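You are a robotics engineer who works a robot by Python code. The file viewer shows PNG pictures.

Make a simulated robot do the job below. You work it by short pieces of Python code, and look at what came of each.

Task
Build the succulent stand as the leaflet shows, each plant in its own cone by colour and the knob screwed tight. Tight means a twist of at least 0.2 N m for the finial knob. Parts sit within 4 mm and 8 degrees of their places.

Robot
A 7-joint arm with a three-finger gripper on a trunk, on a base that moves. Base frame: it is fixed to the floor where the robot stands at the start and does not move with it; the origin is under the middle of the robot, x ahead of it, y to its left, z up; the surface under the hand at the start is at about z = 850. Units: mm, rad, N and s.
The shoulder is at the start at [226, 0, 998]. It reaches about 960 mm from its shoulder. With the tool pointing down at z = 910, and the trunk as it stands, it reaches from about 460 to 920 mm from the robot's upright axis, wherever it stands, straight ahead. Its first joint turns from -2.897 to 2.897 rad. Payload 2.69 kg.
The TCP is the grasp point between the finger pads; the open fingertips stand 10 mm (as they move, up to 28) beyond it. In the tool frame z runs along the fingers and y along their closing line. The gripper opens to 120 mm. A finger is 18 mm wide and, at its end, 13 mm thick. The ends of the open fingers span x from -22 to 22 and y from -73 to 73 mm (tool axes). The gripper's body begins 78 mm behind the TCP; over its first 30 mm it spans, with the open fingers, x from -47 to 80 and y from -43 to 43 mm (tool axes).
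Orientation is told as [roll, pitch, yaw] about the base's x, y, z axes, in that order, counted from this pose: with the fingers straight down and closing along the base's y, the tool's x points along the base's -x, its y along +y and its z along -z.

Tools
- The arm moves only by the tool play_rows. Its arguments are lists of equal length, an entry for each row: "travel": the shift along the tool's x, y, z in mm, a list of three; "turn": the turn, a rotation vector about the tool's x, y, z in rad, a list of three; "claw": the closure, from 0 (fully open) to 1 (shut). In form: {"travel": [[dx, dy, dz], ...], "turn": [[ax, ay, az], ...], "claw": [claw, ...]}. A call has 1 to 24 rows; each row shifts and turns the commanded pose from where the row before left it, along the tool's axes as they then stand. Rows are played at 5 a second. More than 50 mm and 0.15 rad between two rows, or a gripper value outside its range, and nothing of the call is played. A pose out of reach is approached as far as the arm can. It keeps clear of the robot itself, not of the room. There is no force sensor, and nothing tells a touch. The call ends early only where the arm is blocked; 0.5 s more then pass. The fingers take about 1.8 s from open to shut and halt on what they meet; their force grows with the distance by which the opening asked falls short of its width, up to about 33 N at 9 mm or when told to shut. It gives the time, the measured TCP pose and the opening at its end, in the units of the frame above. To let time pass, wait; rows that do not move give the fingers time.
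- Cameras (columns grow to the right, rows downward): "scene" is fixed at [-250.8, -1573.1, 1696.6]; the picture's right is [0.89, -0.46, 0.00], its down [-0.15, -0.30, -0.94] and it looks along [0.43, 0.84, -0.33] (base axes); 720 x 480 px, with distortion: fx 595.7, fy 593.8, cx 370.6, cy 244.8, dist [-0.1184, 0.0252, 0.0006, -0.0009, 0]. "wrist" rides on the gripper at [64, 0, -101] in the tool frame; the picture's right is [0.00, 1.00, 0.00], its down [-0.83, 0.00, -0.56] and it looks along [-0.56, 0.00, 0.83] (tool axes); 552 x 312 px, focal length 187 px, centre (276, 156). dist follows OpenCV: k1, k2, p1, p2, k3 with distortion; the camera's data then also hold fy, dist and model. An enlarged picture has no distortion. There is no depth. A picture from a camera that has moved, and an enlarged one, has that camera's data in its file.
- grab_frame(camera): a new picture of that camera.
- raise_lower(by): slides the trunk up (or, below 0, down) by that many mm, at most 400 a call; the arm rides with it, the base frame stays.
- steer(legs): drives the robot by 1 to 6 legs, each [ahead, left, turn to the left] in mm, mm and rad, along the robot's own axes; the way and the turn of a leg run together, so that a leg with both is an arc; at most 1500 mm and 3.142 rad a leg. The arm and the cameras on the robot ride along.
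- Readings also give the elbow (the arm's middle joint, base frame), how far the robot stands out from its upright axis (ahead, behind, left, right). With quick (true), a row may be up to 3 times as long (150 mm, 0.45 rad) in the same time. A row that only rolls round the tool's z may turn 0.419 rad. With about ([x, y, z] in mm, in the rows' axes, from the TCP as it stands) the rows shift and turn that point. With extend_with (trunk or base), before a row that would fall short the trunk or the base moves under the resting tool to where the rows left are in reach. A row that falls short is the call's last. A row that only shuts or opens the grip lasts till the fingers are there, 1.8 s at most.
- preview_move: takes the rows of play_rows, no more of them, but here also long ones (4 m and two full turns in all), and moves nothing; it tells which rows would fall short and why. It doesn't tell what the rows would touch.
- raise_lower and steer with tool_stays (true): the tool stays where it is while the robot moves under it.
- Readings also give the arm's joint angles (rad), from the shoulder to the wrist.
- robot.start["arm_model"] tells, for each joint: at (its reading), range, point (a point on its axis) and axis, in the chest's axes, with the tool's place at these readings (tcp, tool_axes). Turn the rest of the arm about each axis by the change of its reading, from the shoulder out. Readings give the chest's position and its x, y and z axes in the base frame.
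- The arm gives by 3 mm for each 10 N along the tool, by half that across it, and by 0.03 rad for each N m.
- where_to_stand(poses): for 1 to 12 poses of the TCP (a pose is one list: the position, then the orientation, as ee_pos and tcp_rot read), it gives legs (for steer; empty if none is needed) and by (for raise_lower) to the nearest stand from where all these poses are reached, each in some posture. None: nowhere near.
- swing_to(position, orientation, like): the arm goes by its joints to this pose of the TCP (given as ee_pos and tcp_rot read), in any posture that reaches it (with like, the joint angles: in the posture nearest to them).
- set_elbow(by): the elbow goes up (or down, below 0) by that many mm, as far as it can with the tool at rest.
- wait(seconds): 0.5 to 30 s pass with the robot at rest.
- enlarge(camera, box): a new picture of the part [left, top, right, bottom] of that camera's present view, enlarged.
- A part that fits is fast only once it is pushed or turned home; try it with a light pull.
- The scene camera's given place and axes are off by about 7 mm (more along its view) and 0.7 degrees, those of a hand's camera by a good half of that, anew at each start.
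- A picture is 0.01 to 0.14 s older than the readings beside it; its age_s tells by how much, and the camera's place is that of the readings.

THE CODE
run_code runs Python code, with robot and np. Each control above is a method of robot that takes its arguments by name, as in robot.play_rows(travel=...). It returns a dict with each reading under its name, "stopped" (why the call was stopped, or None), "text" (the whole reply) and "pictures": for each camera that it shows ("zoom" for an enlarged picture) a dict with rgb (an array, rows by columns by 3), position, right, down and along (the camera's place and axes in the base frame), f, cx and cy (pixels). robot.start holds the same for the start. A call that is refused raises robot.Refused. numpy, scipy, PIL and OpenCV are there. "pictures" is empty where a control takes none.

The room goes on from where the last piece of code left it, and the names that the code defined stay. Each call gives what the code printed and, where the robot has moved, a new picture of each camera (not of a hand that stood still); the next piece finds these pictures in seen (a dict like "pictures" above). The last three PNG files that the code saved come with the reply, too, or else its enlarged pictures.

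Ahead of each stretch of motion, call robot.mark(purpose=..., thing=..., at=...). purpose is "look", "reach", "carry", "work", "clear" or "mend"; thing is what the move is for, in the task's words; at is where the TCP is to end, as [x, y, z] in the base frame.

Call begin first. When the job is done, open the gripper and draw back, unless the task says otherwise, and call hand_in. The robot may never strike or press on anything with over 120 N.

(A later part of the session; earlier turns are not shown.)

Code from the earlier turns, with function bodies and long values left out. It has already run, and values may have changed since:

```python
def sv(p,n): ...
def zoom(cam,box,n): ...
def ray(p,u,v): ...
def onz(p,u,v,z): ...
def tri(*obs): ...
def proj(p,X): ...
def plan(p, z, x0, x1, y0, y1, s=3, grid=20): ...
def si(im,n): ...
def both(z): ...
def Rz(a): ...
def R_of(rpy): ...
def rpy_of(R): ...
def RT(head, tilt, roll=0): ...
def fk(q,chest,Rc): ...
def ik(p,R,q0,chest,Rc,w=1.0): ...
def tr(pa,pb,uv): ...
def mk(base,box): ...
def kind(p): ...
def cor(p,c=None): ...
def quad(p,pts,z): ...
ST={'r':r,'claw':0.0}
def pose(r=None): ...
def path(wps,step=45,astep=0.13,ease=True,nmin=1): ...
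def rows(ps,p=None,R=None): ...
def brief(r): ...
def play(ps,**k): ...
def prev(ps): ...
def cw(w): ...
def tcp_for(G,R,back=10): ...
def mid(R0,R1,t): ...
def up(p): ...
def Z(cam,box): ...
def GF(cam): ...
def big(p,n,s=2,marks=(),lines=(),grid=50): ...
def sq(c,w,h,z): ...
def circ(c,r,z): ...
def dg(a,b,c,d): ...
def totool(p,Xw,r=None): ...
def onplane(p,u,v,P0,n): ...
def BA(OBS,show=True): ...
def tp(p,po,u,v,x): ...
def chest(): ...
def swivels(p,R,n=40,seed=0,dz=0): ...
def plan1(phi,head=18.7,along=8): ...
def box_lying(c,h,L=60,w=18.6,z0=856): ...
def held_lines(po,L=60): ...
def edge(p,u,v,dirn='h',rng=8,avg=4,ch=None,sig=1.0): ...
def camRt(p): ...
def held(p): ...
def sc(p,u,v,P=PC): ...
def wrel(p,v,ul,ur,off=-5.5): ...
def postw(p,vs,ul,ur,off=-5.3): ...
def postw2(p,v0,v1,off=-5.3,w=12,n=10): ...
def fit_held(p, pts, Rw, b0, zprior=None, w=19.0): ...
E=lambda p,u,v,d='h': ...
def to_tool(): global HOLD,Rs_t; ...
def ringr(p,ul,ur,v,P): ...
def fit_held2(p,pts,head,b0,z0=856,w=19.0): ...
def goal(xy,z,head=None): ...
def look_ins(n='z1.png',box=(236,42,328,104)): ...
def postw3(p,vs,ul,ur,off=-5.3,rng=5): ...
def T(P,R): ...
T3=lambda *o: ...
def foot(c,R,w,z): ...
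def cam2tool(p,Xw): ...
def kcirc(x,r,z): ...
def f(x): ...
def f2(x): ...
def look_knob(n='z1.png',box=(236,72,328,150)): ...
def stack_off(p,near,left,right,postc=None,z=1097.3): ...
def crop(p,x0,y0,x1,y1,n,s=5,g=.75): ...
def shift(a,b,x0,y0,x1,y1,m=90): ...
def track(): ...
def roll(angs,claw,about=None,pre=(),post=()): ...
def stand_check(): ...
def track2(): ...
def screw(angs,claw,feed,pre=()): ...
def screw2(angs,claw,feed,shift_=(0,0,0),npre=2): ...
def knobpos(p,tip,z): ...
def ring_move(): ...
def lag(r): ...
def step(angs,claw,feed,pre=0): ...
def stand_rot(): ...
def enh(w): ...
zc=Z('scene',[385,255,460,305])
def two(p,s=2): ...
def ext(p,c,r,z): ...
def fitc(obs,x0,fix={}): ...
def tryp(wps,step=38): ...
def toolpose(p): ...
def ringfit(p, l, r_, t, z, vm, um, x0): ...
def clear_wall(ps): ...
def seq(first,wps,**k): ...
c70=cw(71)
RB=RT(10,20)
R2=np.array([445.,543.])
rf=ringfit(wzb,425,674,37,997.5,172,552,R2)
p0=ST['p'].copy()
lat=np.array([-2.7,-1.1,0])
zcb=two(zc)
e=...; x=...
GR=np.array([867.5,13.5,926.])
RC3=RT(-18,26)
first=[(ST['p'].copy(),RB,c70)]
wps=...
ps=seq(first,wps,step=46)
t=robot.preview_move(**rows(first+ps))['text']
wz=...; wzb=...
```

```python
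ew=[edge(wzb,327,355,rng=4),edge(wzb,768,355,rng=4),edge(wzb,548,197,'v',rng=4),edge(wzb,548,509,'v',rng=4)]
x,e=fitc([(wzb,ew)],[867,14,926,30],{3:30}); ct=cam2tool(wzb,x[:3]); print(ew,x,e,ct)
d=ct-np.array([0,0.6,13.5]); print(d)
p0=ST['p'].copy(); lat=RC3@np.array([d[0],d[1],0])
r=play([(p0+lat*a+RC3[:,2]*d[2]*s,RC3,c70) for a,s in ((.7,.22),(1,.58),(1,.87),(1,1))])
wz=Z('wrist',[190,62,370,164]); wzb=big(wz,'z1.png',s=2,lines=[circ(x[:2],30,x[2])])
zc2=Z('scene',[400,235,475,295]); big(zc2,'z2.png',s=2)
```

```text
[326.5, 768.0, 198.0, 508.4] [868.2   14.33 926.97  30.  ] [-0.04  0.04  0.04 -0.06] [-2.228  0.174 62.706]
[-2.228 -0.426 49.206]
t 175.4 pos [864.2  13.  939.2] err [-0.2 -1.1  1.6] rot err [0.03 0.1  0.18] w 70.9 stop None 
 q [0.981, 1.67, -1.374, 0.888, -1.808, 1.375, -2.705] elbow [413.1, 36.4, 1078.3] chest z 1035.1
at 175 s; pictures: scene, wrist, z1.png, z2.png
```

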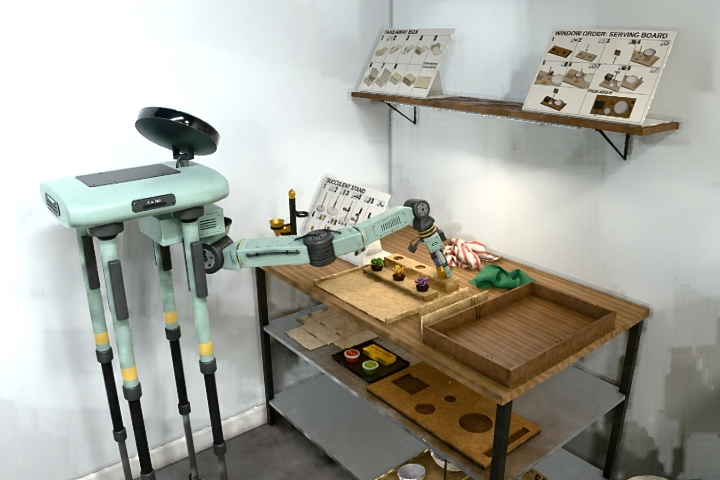

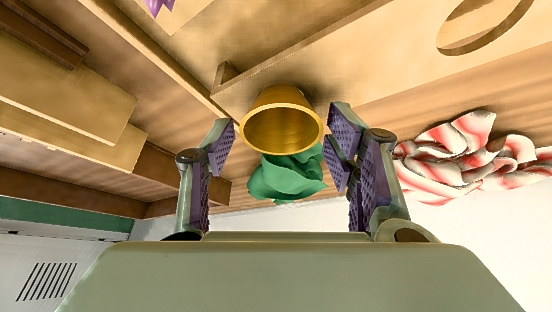

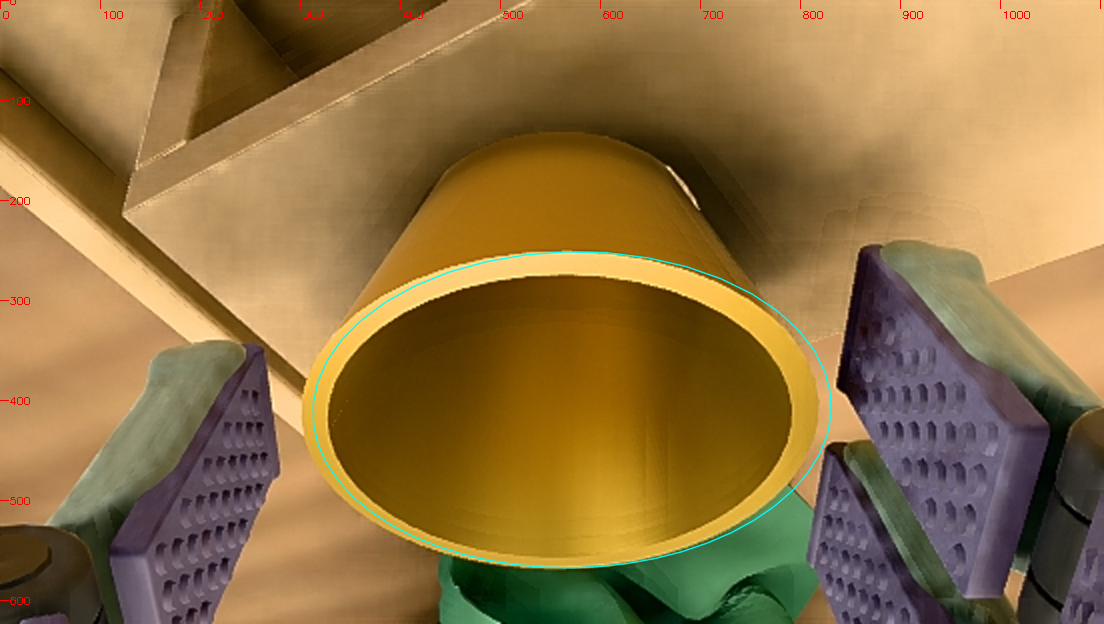

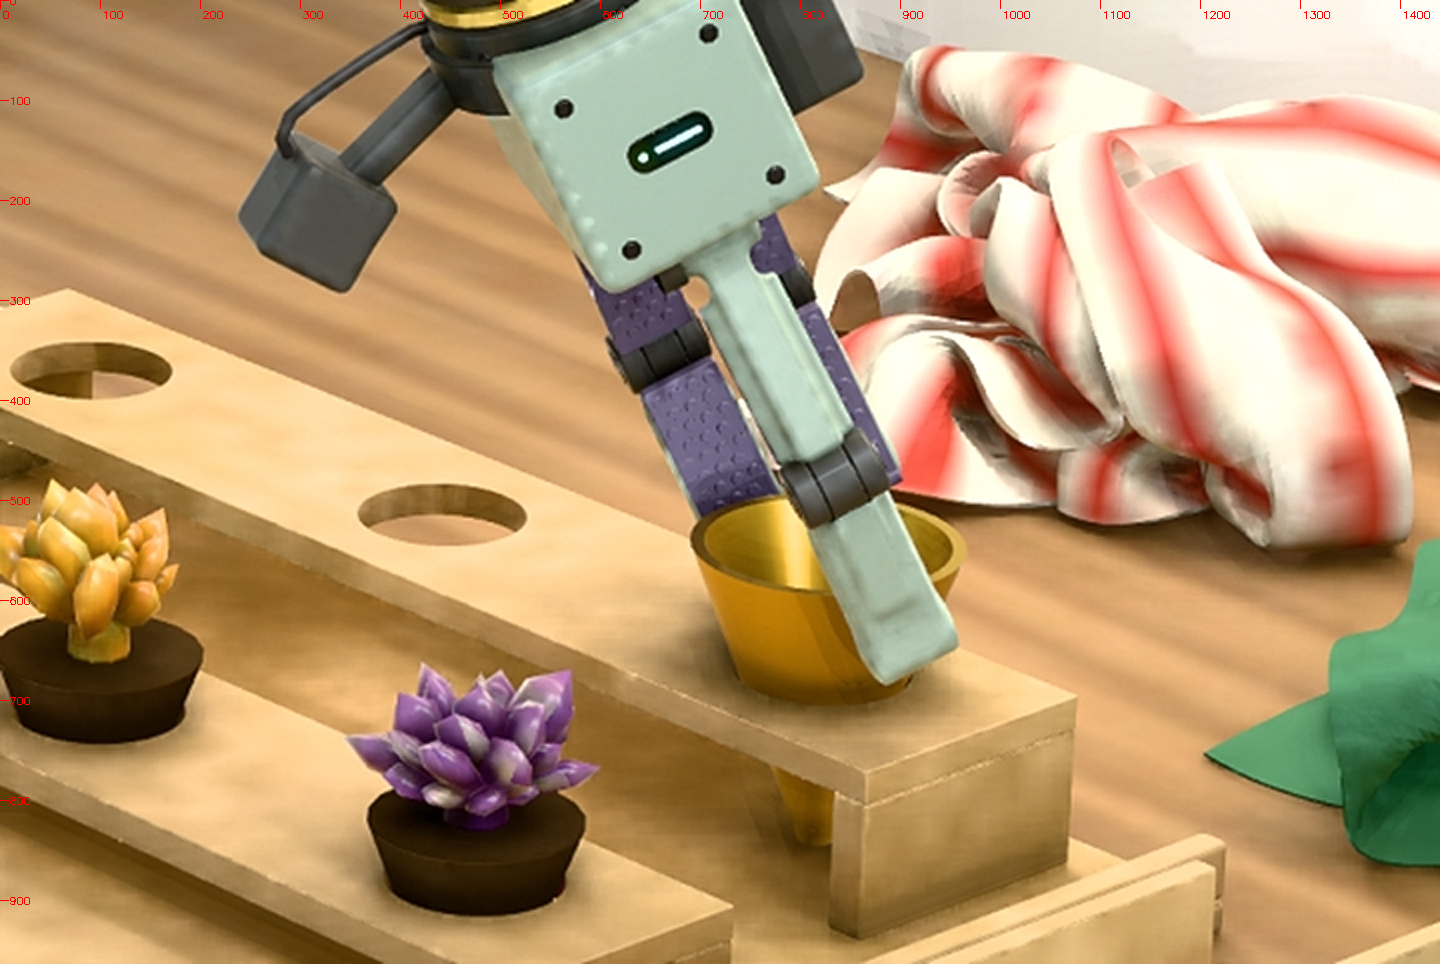

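```python
g=ST['p'].copy()
r=play([(g,RC3,1.0),(g,RC3,1.0)])
robot.mark(purpose='carry',thing='cone',at=[525,480,1083])
r=play([(g+[0,0,d],RC3,1.0) for d in (3,11,26,45,64)])
wz=Z('wrist',[190,62,370,164]); wzb=big(wz,'z1.png',s=2)
zc2=Z('scene',[400,225,475,295]); zc2b=big(zc2,'z2.png',s=2)
```

```text
t 176.5 pos [864.1  13.  939.4] err [-0.3 -1.1  1.8] rot err [ 0.17 -0.13  0.34] w 58.9 stop None 
 q [0.981, 1.67, -1.372, 0.89, -1.808, 1.375, -2.704] elbow [413.1, 36.4, 1078.3] chest z 1035.1
t 177.9 pos [ 863.6   13.7 1004. ] err [-0.8 -0.4  2.4] rot err [0.2  0.1  0.31] w 58.9 stop None 
 q [0.922, 1.766, -1.342, 0.759, -1.763, 1.449, -2.773] elbow [416.7, 56.0, 1111.4] chest z 1035.1
at 178 s; pictures: scene, wrist, z1.png, z2.png
```

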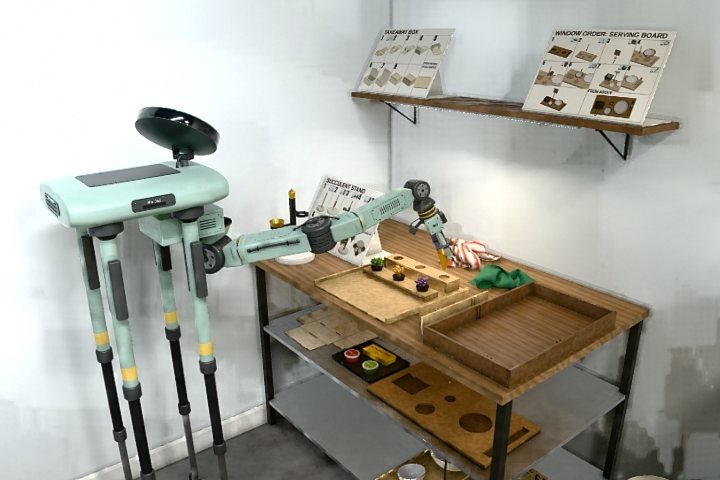

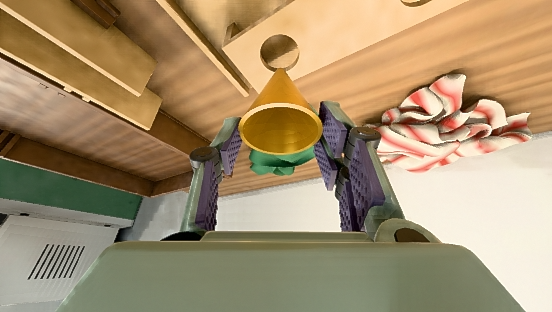

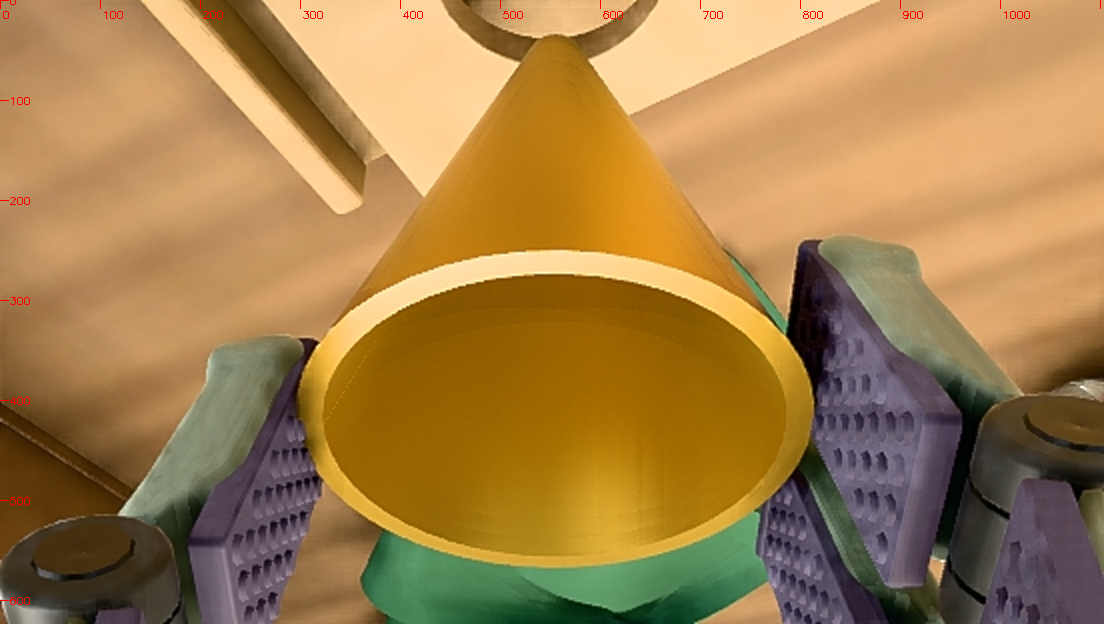

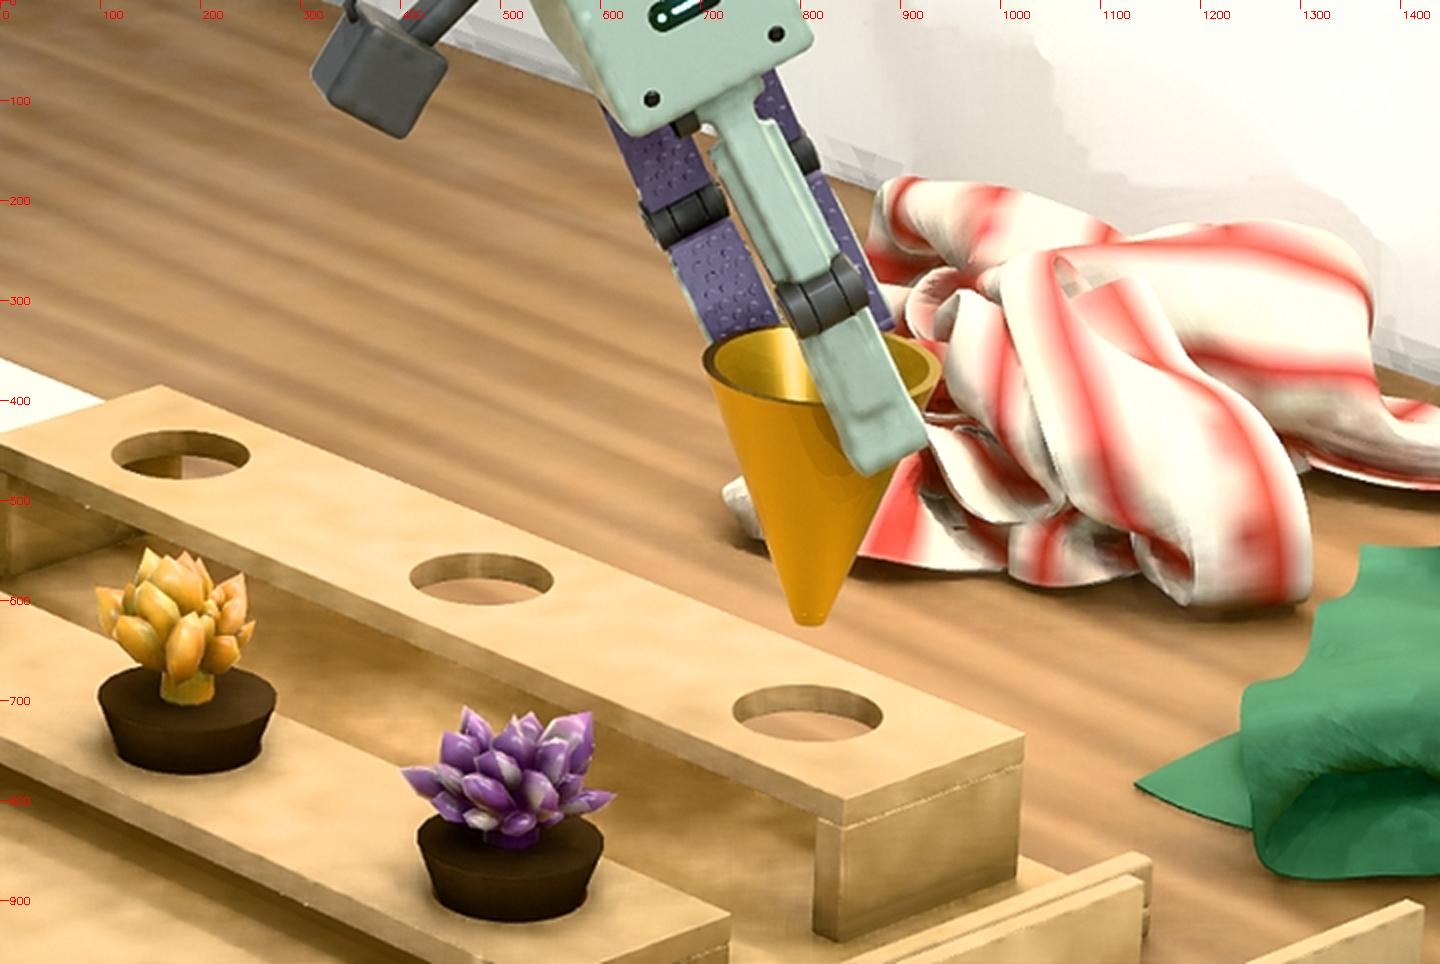

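```python
ew=[edge(wzb,299,410,rng=4),edge(wzb,813,410,rng=4),edge(wzb,556,250,'v',rng=5),edge(wzb,557,568,'v',rng=4)]
x,e=fitc([(wzb,ew)],[867,14,990,30],{3:30}); CT3=cam2tool(wzb,x[:3]); print(ew,x,e,CT3)
RB=RT(58,26); R3=np.array([526.,484.])
wps=[((832,50,1045),RT(-13,26),1),((715,195,1110),RT(10,26),1),((585,368,1149),RT(42,26),1),(np.array([R3[0],R3[1]+1,1135])-RB@CT3,RB,1)]
ps=path(wps,step=38); t=robot.preview_move(**rows(ps))['text']; print(len(ps),t,clear_wall(ps))
if 'every row' in t:
    r=play(ps)
    wz=Z('wrist',[190,18,370,165]); wzb=big(wz,'z1.png',s=2,lines=[circ(R3,26.1,1052.5)])
    zs2=Z('scene',[258,175,336,250]); zs2b=big(zs2,'z2.png',s=2,lines=[circ(R3,26.1,1052.5)])
```

```text
[299.8, 814.0, 250.0, 568.0] [869.09  13.69 990.27  30.  ] [-0.09  0.09  0.12 -0.18] [ 2.15   0.687 14.376]
18 every row is in reach 205.2
t 181.8 pos [ 524.4  480.9 1151.7] err [ 0.1 -0.   2.8] rot err [-0.27 -0.02  0.02] w 58.9 stop None 
 q [0.827, 1.915, -0.895, 1.84, -1.199, 1.665, -2.717] elbow [417.5, 89.7, 1174.6] chest z 1032.4
at 182 s; pictures: scene, wrist, z1.png, z2.png
```

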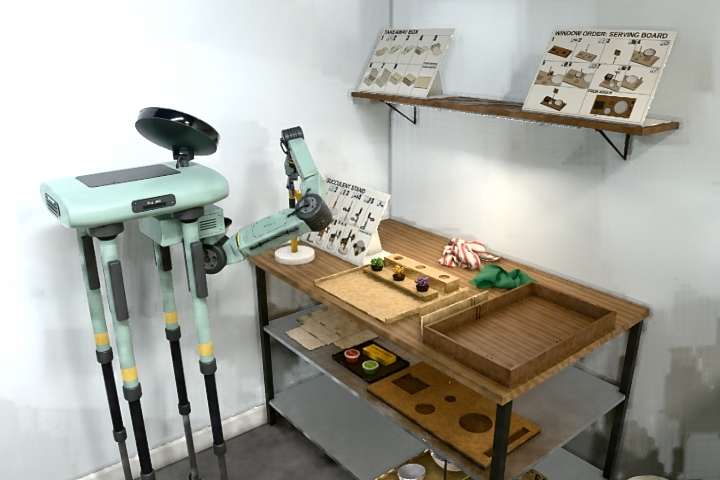

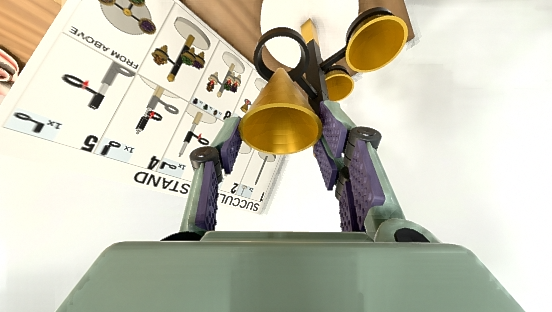

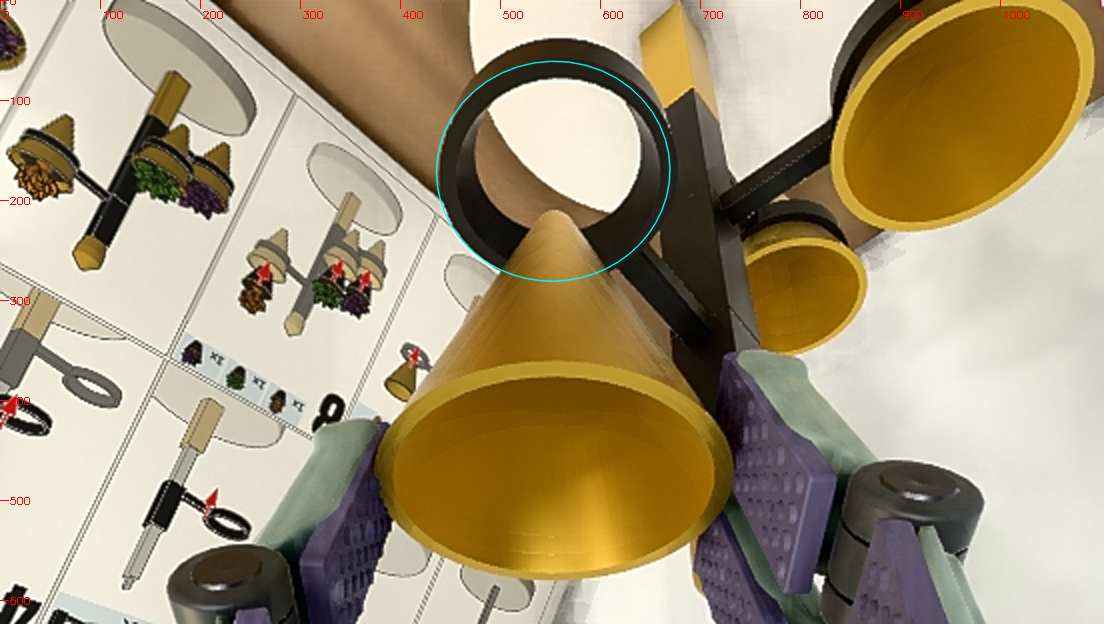

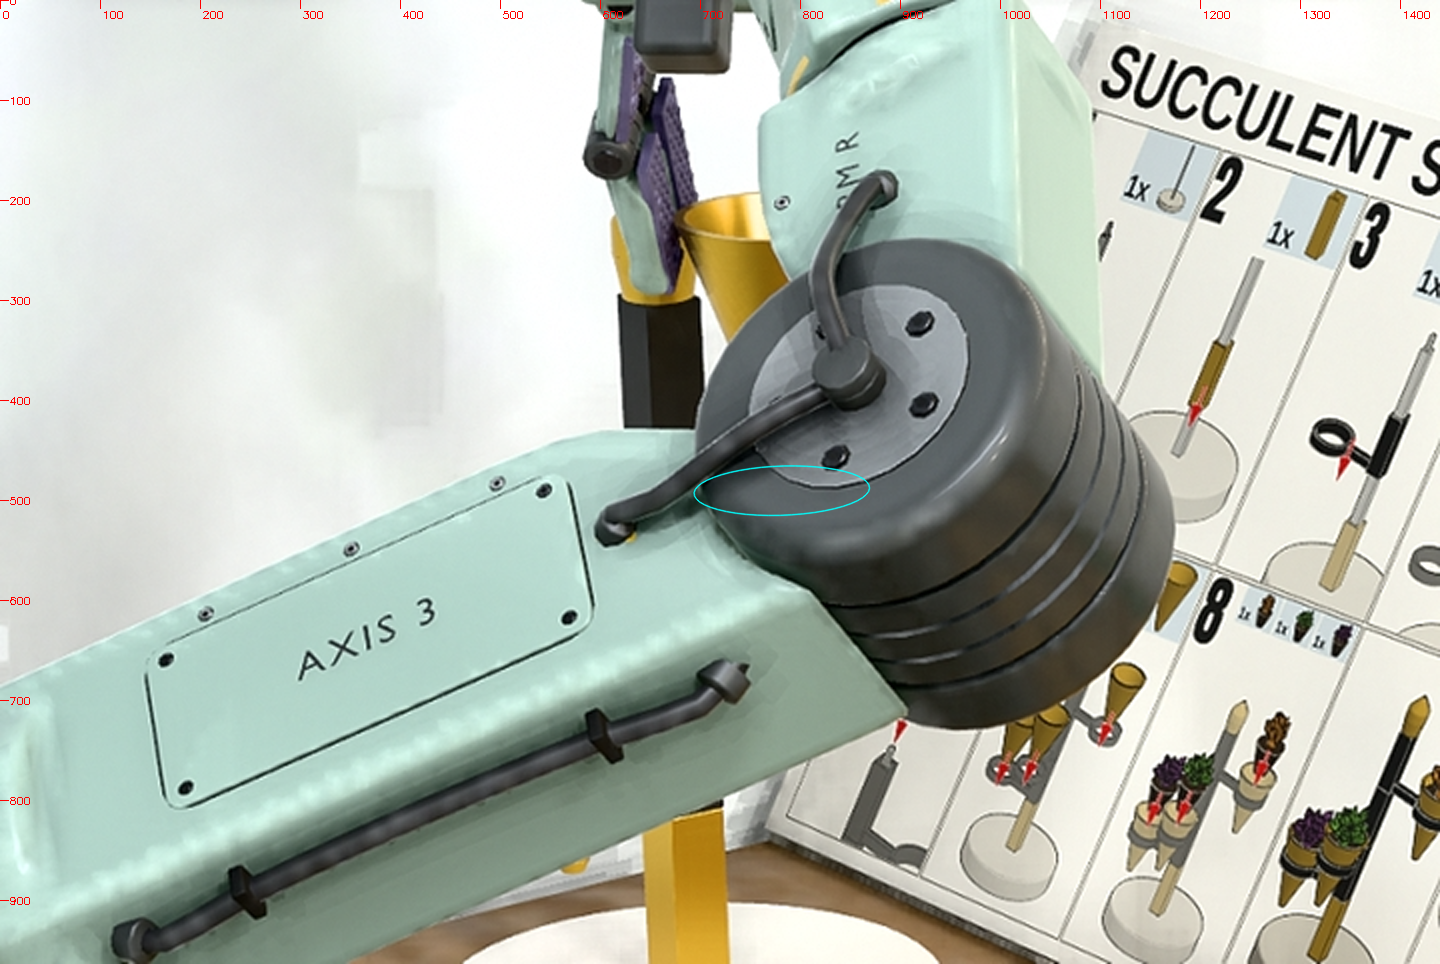

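```python
rf=ringfit(wzb,439,676,38,1052.5,160,560,R3); print(rf)
print(fitc([(wzb,[edge(wzb,475,150,rng=4),edge(wzb,641,150,rng=4),edge(wzb,558,79,'v',rng=4),np.nan])],[526,484,1043.5,19],{2:1043.5}))
ew=[edge(wzb,375,468,rng=4),edge(wzb,734,468,rng=4),edge(wzb,556,361,'v'),edge(wzb,555,580,'v',rng=4)]
x,e=fitc([(wzb,ew)],[526,484,1137,30],{3:30}); print('cone',x,e,cam2tool(wzb,x[:3]))
print('tip pred',ext(wzb,x[:2],4,x[2]-70), 'seen top',edge(wzb,555,209,'v',avg=2))
PO=np.array([513.9,555.1]); ur=np.array([-np.sin(np.radians(9.65)),np.cos(np.radians(9.65))])
tc=np.array([*rf[0][:2],1071])-RB@CT3
for nm,q in [('tip far',(-22,49,29)),('knuckle',(-22,57,-22)),('body',(-47,43,-78)),('box',(-62,25,-110))]:
    w=tc+RB@np.array(q); print(nm,w.round(),'to post',np.linalg.norm(w[:2]-PO).round(1),'radial',((PO-w[:2])@ur).round(1))
```

```text
(array([ 524.58,  483.72, 1055.83]), array([ 0.67, -0.67, -0.14,  1.67]), [439.1, 677.3, 38.2])
(array([ 525.57,  485.34, 1043.5 ,   19.14]), array([ 0., -0., -0.,  0.]))
cone [ 524.76  482.84 1139.3    30.  ] [ 0.08 -0.08 -0.11  0.17] [ 2.674  0.63  13.238]
tip pred [536.121 573.672 209.391 242.811] seen top 209.9
tip far [ 499.  533. 1068.] to post 26.8 radial 19.0
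knuckle [ 480.  518. 1114.] to post 50.0 radial 30.4
body [ 491.  509. 1176.] to post 51.4 radial 41.3
box [ 506.  499. 1211.] to post 56.4 radial 53.7
at 182 s; pictures: none, as the robot has not moved
```

```python
p0=ST['p'].copy(); lat=np.array([0.5,1.7,0])
robot.mark(purpose='carry',thing='cone',at=[float(v) for v in p0+lat+[0,0,-66]])
r=play([(p0+lat*min(1,2.5*s)+[0,0,-66*s],RB,1.0) for s in (.18,.45,.70,.87,.96,1.0)])
wz=Z('wrist',[190,28,370,165]); wzb=big(wz,'z1.png',s=2,lines=[circ([525.4,485],26.1,1054)])
zp=Z('scene',[362,250,440,300]); zpb=big(zp,'z2.png',s=2)
```

```text
t 183.2 pos [ 523.3  480.3 1086.3] err [-1.5 -2.3  3.4] rot err [-0.21  0.07  0.07] w 58.9 stop None 
 q [0.866, 1.815, -0.974, 1.991, -1.283, 1.583, -2.677] elbow [421.4, 73.4, 1139.6] chest z 1032.5
at 183 s; pictures: scene, wrist, z1.png, z2.png
```

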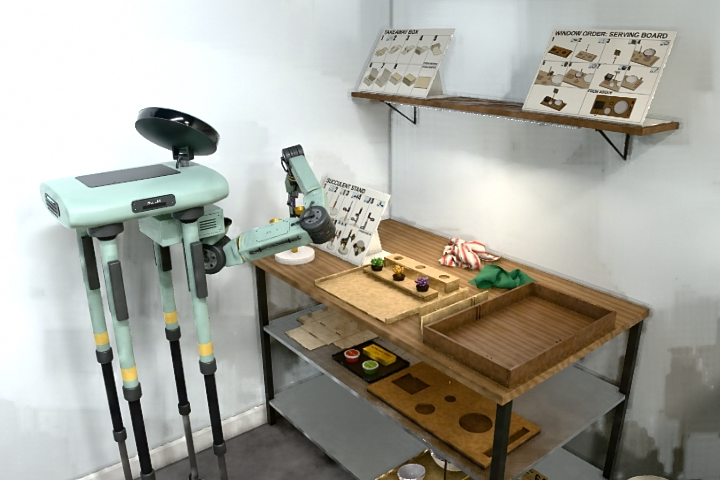

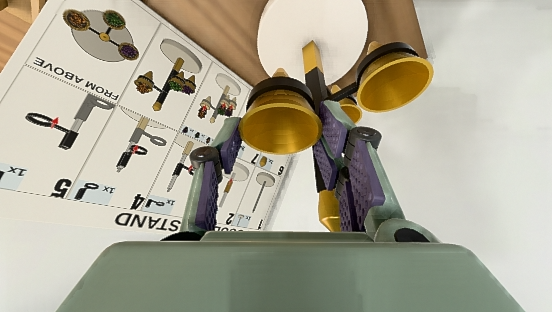

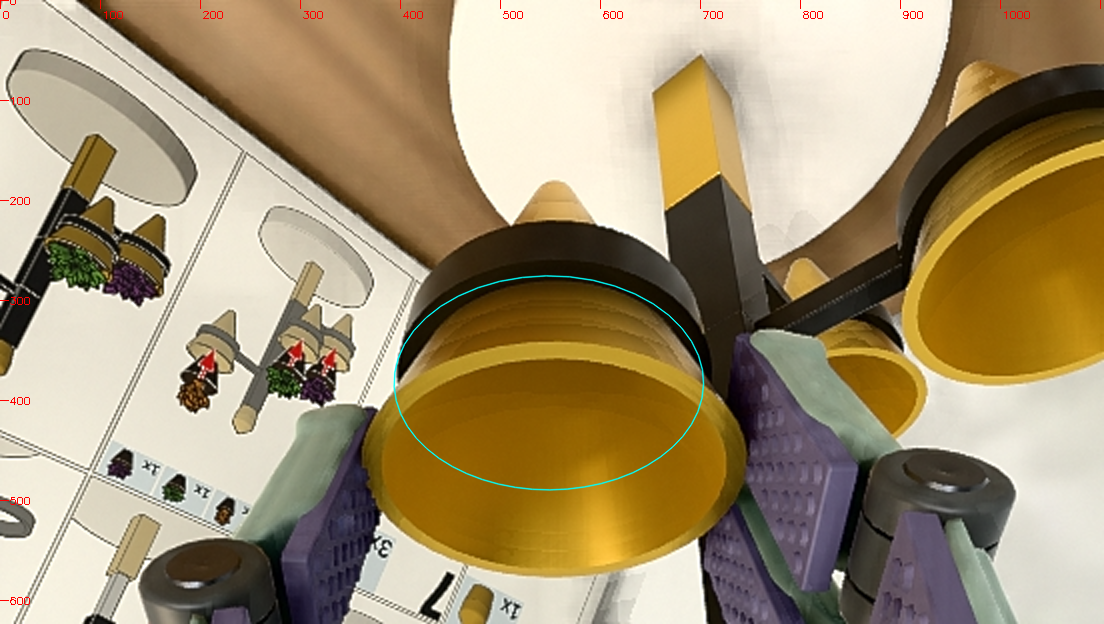

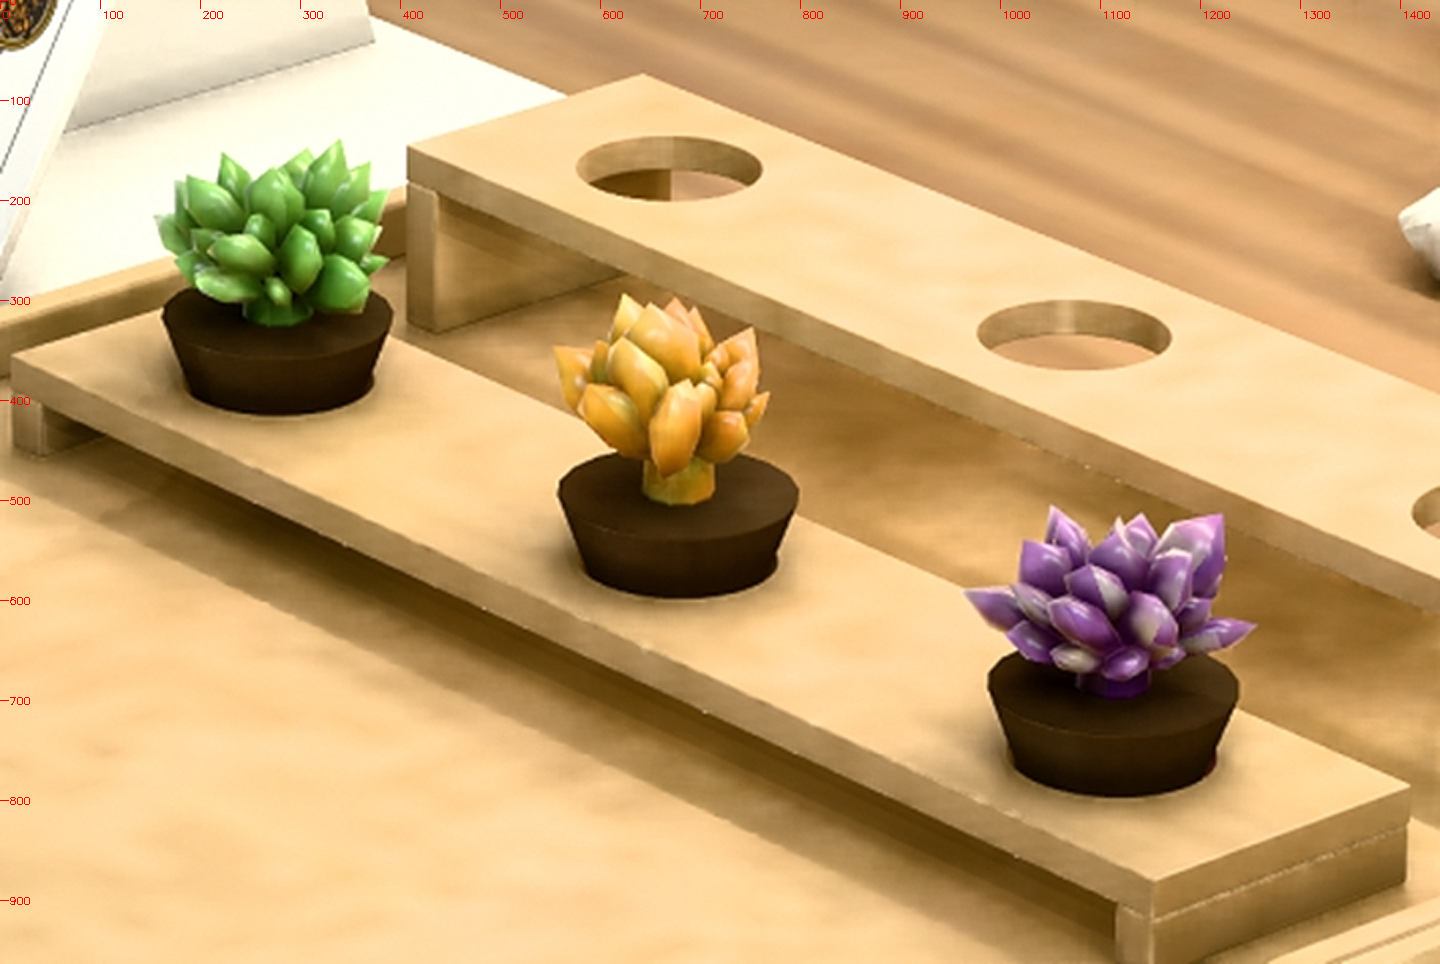

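```python
PL={}
for nm,(l,r_,vm),x0 in [('green',(161,393,318),(716,224)),('orange',(558,799,494),(740,110)),('purple',(987,1240,688),(765,-8))]:
    x,e=fitc([(zpb,[edge(zpb,l,vm,rng=4,avg=2),edge(zpb,r_,vm,rng=4,avg=2),np.nan,np.nan])],[*x0,888.7,22],{2:888.7,1:x0[1]}); PL[nm]=x; print(nm,x,ext(zpb,x[:2],x[3],888.7).round(1))
for nm,uv_ in [('green',[(338,140),(153,215),(392,192)]),('orange',[(623,293),(553,346),(770,393)]),('purple',[(1052,505),(963,590),(1257,625)])]:
    c=np.array([*PL[nm][:2],888.7]); vd=c-cor(zpb)['position']; vd[2]=0; vd/=np.linalg.norm(vd)
    print(nm,[ (round(float((onplane(zpb,u,v,c,vd)-c)@np.array([vd[1],-vd[0],0])),1),round(float(onplane(zpb,u,v,c,vd)[2]-888.7),1)) for u,v in uv_])
for t_ in (0,10):
  for nm,G,h in [('purple',(765,-8,902),-18),('r1',(502,626,962),5),('r1hi',(502,626,1030),5),('r2',(443,543,1017),10),('r2hi',(443,543,1080),10),('r3',(525.5,484.5,1072),55),('r3hi',(525.5,484.5,1132),55)]:
    print(t_,nm); R=RT(h,t_); swivels(tcp_for(G,R,29),R,n=6)
```

```text
green [714.08 224.   888.7   23.11] [161.5 392.7 281.5 366.9]
orange [740.66 110.   888.7   23.21] [557.3 799.  447.9 540.6]
purple [764.92  -8.   888.7   23.06] [ 987.7 1238.9  638.2  738.5]
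green [(12.0, 39.3), (-24.8, 23.2), (22.8, 28.3)]
orange [(-11.1, 41.3), (-24.4, 30.1), (17.3, 21.2)]
purple [(-12.2, 36.0), (-28.0, 18.5), (25.9, 13.6)]
0 purple
     [ 0.87  1.53 -0.83  0.71 -2.21  1.99 -2.94] [ 432.   57. 1040.]
     [ 0.89  1.55 -0.9   0.71 -2.13  1.97 -2.92] [ 430.   53. 1045.]
     [ 0.96  1.85 -1.79  0.7  -1.22  1.65 -2.89] [ 410.   46. 1126.]
0 r1
     [ 0.19  1.66 -1.15  1.58 -1.47  1.99 -1.59] [ 488.  297. 1078.]
     [ 0.19  1.66 -1.15  1.58 -1.47  1.99 -1.59] [ 488.  297. 1078.]
     [ 0.27  1.89 -1.38  1.58 -1.25  1.75 -1.65] [ 472.  273. 1152.]
0 r1hi
     [ 0.19  1.84 -1.17  1.45 -1.33  1.99 -1.64] [ 473.  300. 1141.]
     [ 0.19  1.84 -1.17  1.45 -1.33  1.99 -1.64] [ 473.  300. 1141.]
     [ 0.24  2.   -1.34  1.45 -1.16  1.83 -1.7 ] [ 456.  283. 1189.]
0 r2
     [ 0.41  1.78 -1.06  1.85 -1.2   1.99 -1.53] [ 479.  219. 1124.]
     [ 0.41  1.78 -1.06  1.85 -1.2   1.99 -1.53] [ 479.  219. 1124.]
     [ 0.47  1.89 -1.14  1.85 -1.13  1.87 -1.59] [ 465.  203. 1160.]
0 r2hi
     [ 0.42  1.95 -1.05  1.71 -1.08  1.99 -1.6 ] [ 457.  219. 1184.]
     [ 0.42  1.95 -1.05  1.71 -1.08  1.99 -1.6 ] [ 457.  219. 1184.]
     [ 0.45  2.   -1.09  1.71 -1.04  1.94 -1.63] [ 450.  213. 1198.]
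0 r3
     [ 0.58  1.94 -1.1   1.62 -1.14  1.99 -2.67] [ 450.  168. 1177.]
     [ 0.58  1.94 -1.1   1.62 -1.14  1.99 -2.67] [ 450.  168. 1177.]
     [ 0.58  1.94 -1.1   1.62 -1.14  1.99 -2.67] [ 450.  168. 1177.]
0 r3hi
     [ 0.59  2.12 -1.15  1.46 -1.01  1.99 -2.77] [ 421.  179. 1234.]
     [ 0.59  2.12 -1.15  1.46 -1.01  1.99 -2.77] [ 421.  179. 1234.]
     [ 0.59  2.12 -1.15  1.46 -1.01  1.99 -2.77] [ 421.  179. 1234.]
10 purple
     [ 0.97  1.36 -0.72  1.08 -2.33  1.99 -2.85] [408.  30. 983.]
     [ 1.06  1.46 -0.96  1.08 -2.06  1.88 -2.76] [ 392.    7. 1014.]
     [ 1.17  1.85 -1.64  1.08 -1.37  1.48 -2.7 ] [ 361.   -5. 1128.]
10 r1
     [ 0.21  1.65 -1.15  1.72 -1.61  1.99 -1.53] [ 488.  293. 1076.]
     [ 0.21  1.65 -1.15  1.72 -1.61  1.99 -1.53] [ 488.  293. 1076.]
     [ 0.29  1.92 -1.37  1.72 -1.37  1.71 -1.55] [ 469.  266. 1162.]
10 r1hi
     [ 0.2   1.83 -1.14  1.6  -1.47  1.99 -1.57] [ 475.  295. 1138.]
     [ 0.2   1.83 -1.14  1.6  -1.47  1.99 -1.57] [ 475.  295. 1138.]
     [ 0.28  2.03 -1.32  1.6  -1.27  1.78 -1.62] [ 451.  272. 1200.]
10 r2
     [ 0.42  1.78 -1.03  1.97 -1.32  1.99 -1.47] [ 478.  217. 1126.]
     [ 0.42  1.78 -1.03  1.97 -1.32  1.99 -1.47] [ 478.  217. 1126.]
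     [ 0.5   1.92 -1.11  1.97 -1.23  1.84 -1.52] [ 459.  195. 1171.]
10 r2hi
     [ 0.43  1.94 -0.99  1.84 -1.21  1.99 -1.54] [ 458.  216. 1182.]
     [ 0.43  1.94 -0.99  1.84 -1.21  1.99 -1.54] [ 458.  216. 1182.]
     [ 0.49  2.03 -1.05  1.84 -1.14  1.9  -1.58] [ 443.  202. 1207.]
10 r3
     [ 0.61  1.78 -0.93  1.77 -1.29  1.99 -2.59] [ 463.  150. 1129.]
     [ 0.61  1.78 -0.93  1.77 -1.29  1.99 -2.59] [ 463.  150. 1129.]
     [ 0.66  1.86 -0.99  1.77 -1.22  1.9  -2.62] [ 450.  137. 1153.]
10 r3hi
     [ 0.61  1.95 -0.93  1.62 -1.18  1.99 -2.66] [ 443.  156. 1185.]
     [ 0.61  1.95 -0.93  1.62 -1.18  1.99 -2.66] [ 443.  156. 1185.]
     [ 0.63  1.96 -0.95  1.62 -1.17  1.97 -2.67] [ 440.  153. 1190.]
at 183 s; pictures: none, as the robot has not moved
```

```python
RP=RT(-28,3); GP=np.array([765.,-8.,888.7]); c69=cw(69)
p0=ST['p'].copy()
first=[(p0,RB,c69)]
wps=[(p0-RB[:,2]*34,RB,c69),((530,415,1132),RT(50,24),c69),((610,270,1100),RT(22,16),cw(70)),((720,70,1035),RT(-16,6),cw(72)),((758,2,1000),RT(-26,3),cw(72)),(tcp_for(GP+[0,0,12+46],RP,29),RP,cw(72))]
ps=seq(first,wps,step=44); print(len(ps),clear_wall(ps)); t=robot.preview_move(**rows(first+ps))['text']; print(t)
if 'every row' in t:
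    robot.mark(purpose='clear',thing='cone',at=[float(v) for v in wps[0][0]])
    r=play(first)
    robot.mark(purpose='reach',thing='purple plant',at=[float(v) for v in tcp_for(GP+[0,0,12],RP,29)])
    r=play(ps)
    wz=Z('wrist',[215,65,345,145]); wzb=big(wz,'z1.png',s=2,lines=[circ(GP,23.1,888.7)])
    zs2=Z('scene',[262,180,330,270]); zs2b=big(zs2,'z2.png',s=2)
    zp2=Z('scene',[385,245,460,300]); zp2b=big(zp2,'z3.png',s=2)
```

```text
16 208.7
every row is in reach
t 183.8 pos [ 524.5  482.2 1085.5] err [-0.3 -0.4  2.6] rot err [-0.21  0.07  0.07] w 68.4 stop None 
 q [0.864, 1.813, -0.977, 1.988, -1.285, 1.581, -2.681] elbow [423.6, 73.7, 1139.1] chest z 1032.4
t 187.5 pos [765.3  -8.9 977.4] err [ 1.6 -1.6  1.7] rot err [ 0.06 -0.01  0.21] w 71.6 stop None 
 q [0.979, 1.787, -1.412, 0.719, -1.569, 1.791, -2.688] elbow [407.7, 39.7, 1115.7] chest z 1033.8
at 187 s; pictures: scene, wrist, z1.png, z2.png, z3.png
```

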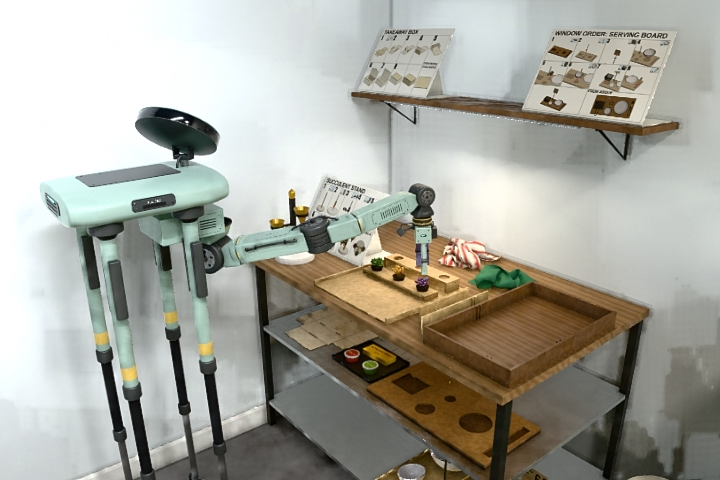

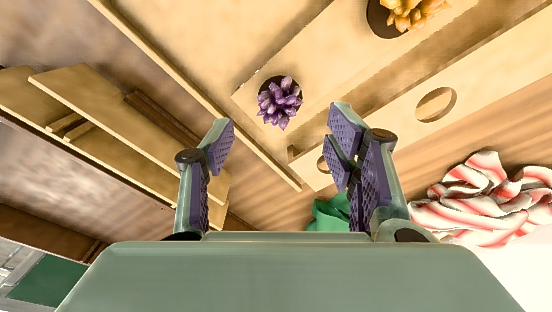

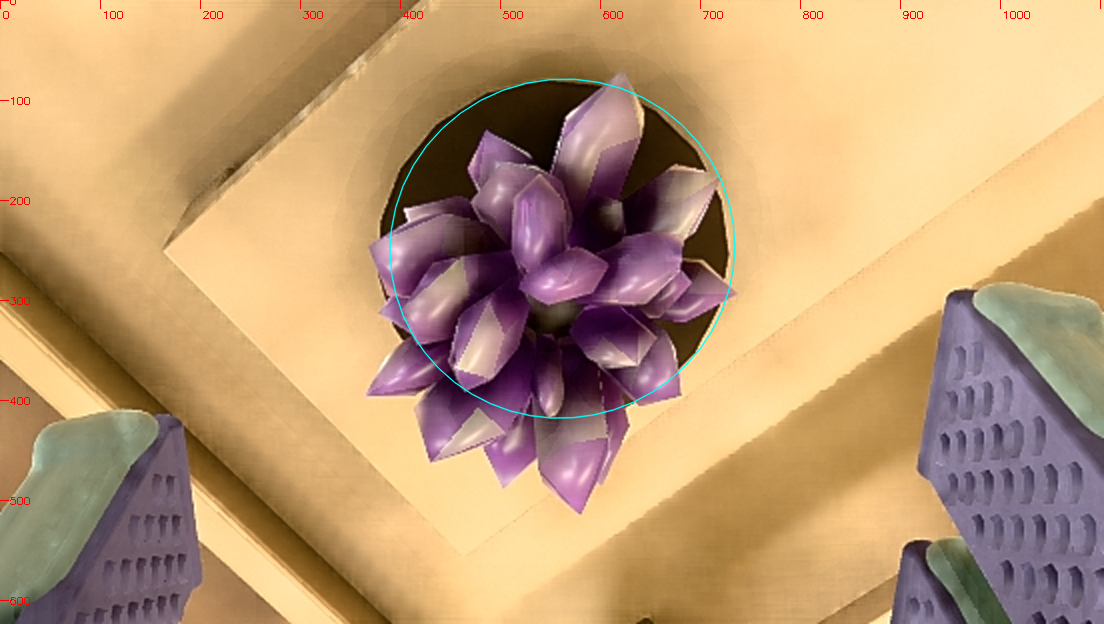

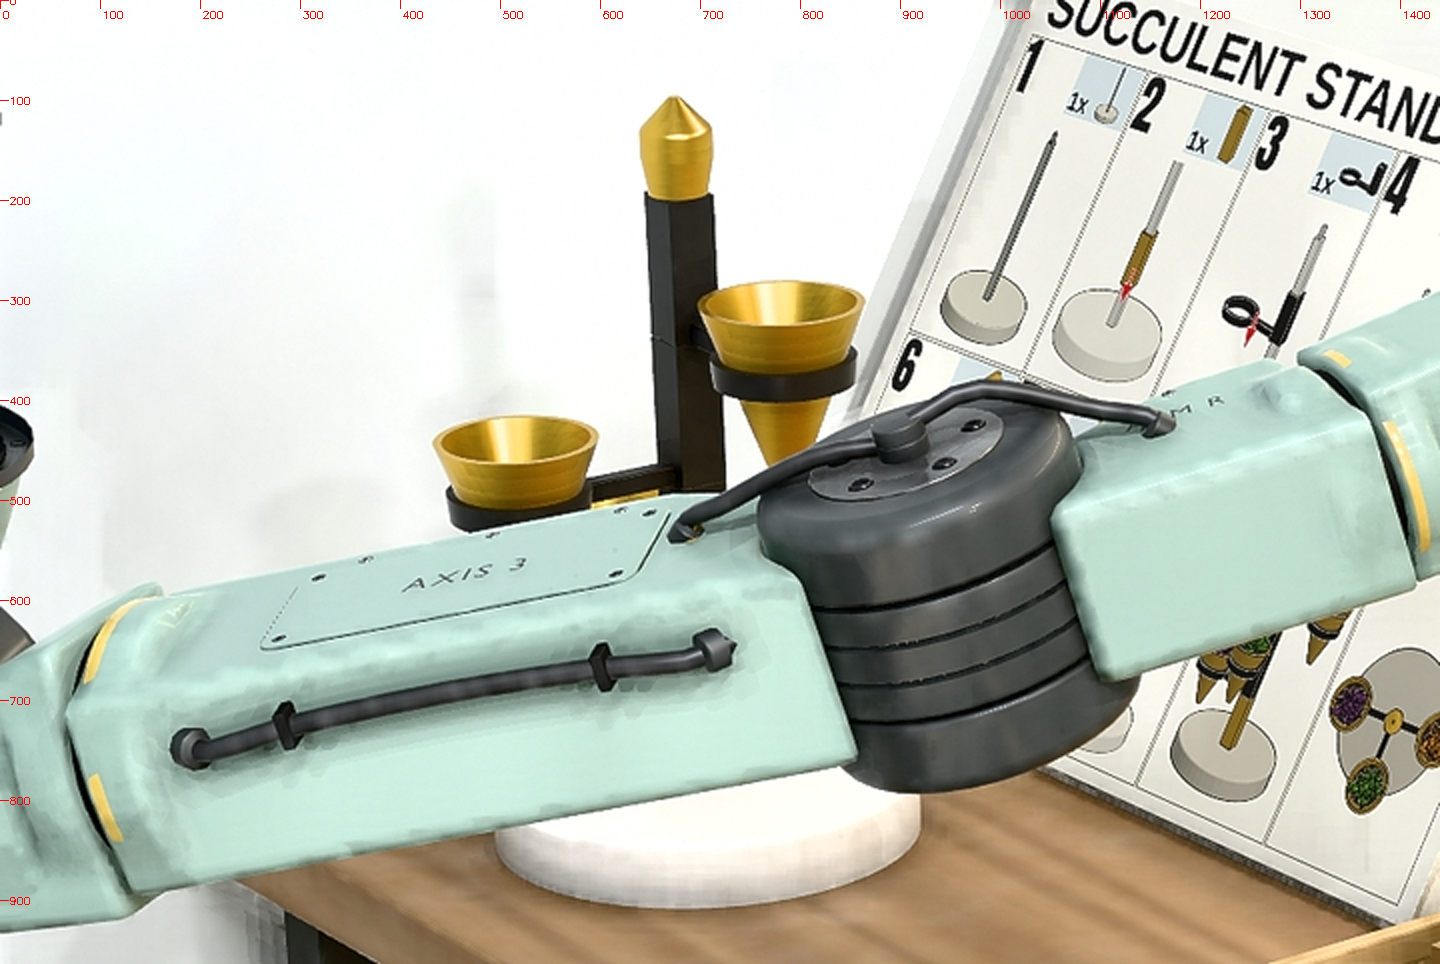

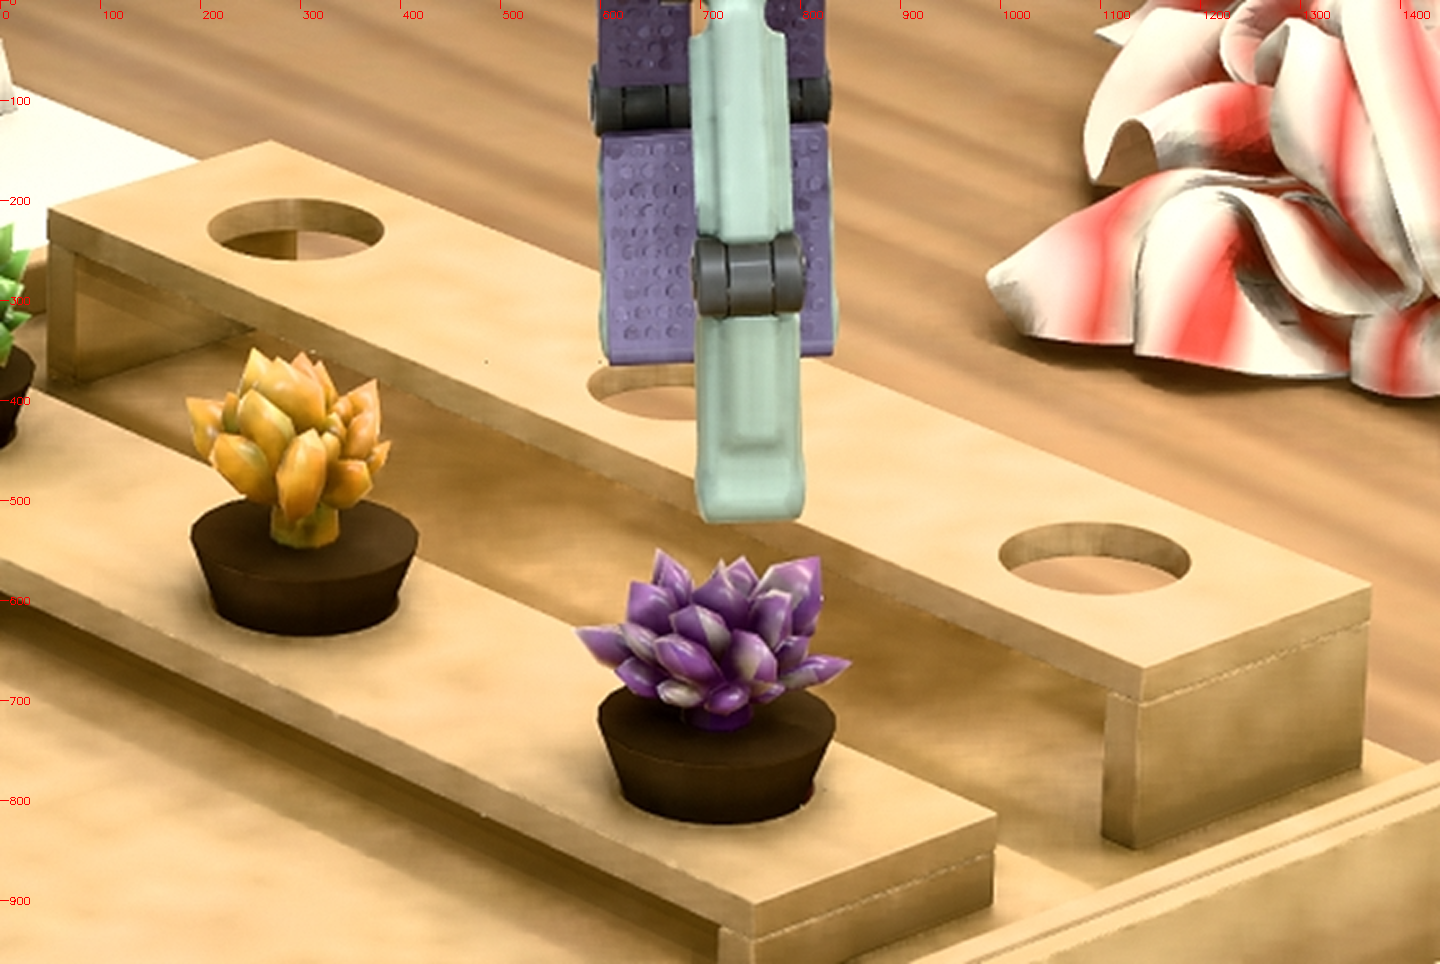

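```python
ew=[edge(wzb,379,225,rng=4,avg=2),edge(wzb,729,255,rng=4,avg=2),edge(wzb,550,80,'v',rng=4),np.nan]
x,e=fitc([(wzb,ew)],[765,-8,888.7,23.1],{3:23.1}); print(ew,x,e,cam2tool(wzb,x[:3]))
es=[edge(zp2b,597,720,rng=4,avg=2),edge(zp2b,836,720,rng=4,avg=2),np.nan,np.nan]
x,e=fitc([(wzb,ew),(zp2b,es)],[765,-8,888.7,23.1],{2:889.2}); ct=cam2tool(wzb,x[:3]); print(x,e,ct)
d=ct-np.array([2.0,0.6,40.0]); print(d)
p0=ST['p'].copy(); lat=RP@np.array([d[0],d[1],0])
r=play([(p0+lat*a+RP[:,2]*d[2]*s,RP,cw(w)) for a,s,w in ((.7,.22,69),(1,.58,65),(1,.87,62),(1,1,60))])
wz=Z('wrist',[205,65,355,165]); wzb=big(wz,'z1.png',s=2,lines=[circ(x[:2],23.1,x[2])])
zp2=Z('scene',[400,262,448,298]); zp2b=big(zp2,'z2.png',s=2)
```

```text
[380.3, 728.6, 80.9, nan] [764.2   -8.81 890.96  23.1 ] [0. 0. 0. 0.] [ 4.768  1.295 87.031]
[764.58  -8.98 889.2   23.17] [ 0.14 -0.12 -0.12  0.   -0.01  0.12  0.    0.  ] [ 4.444  1.328 88.81 ]
[ 2.444  0.728 48.81 ]
t 189.3 pos [764.4  -8.6 929.5] err [ 0.3 -1.9  2.7] rot err [-0.12 -0.11  0.09] w 60.5 stop None 
 q [1.03, 1.717, -1.431, 0.833, -1.583, 1.728, -2.63] elbow [401.5, 23.1, 1091.2] chest z 1033.8
at 189 s; pictures: scene, wrist, z1.png, z2.png
```

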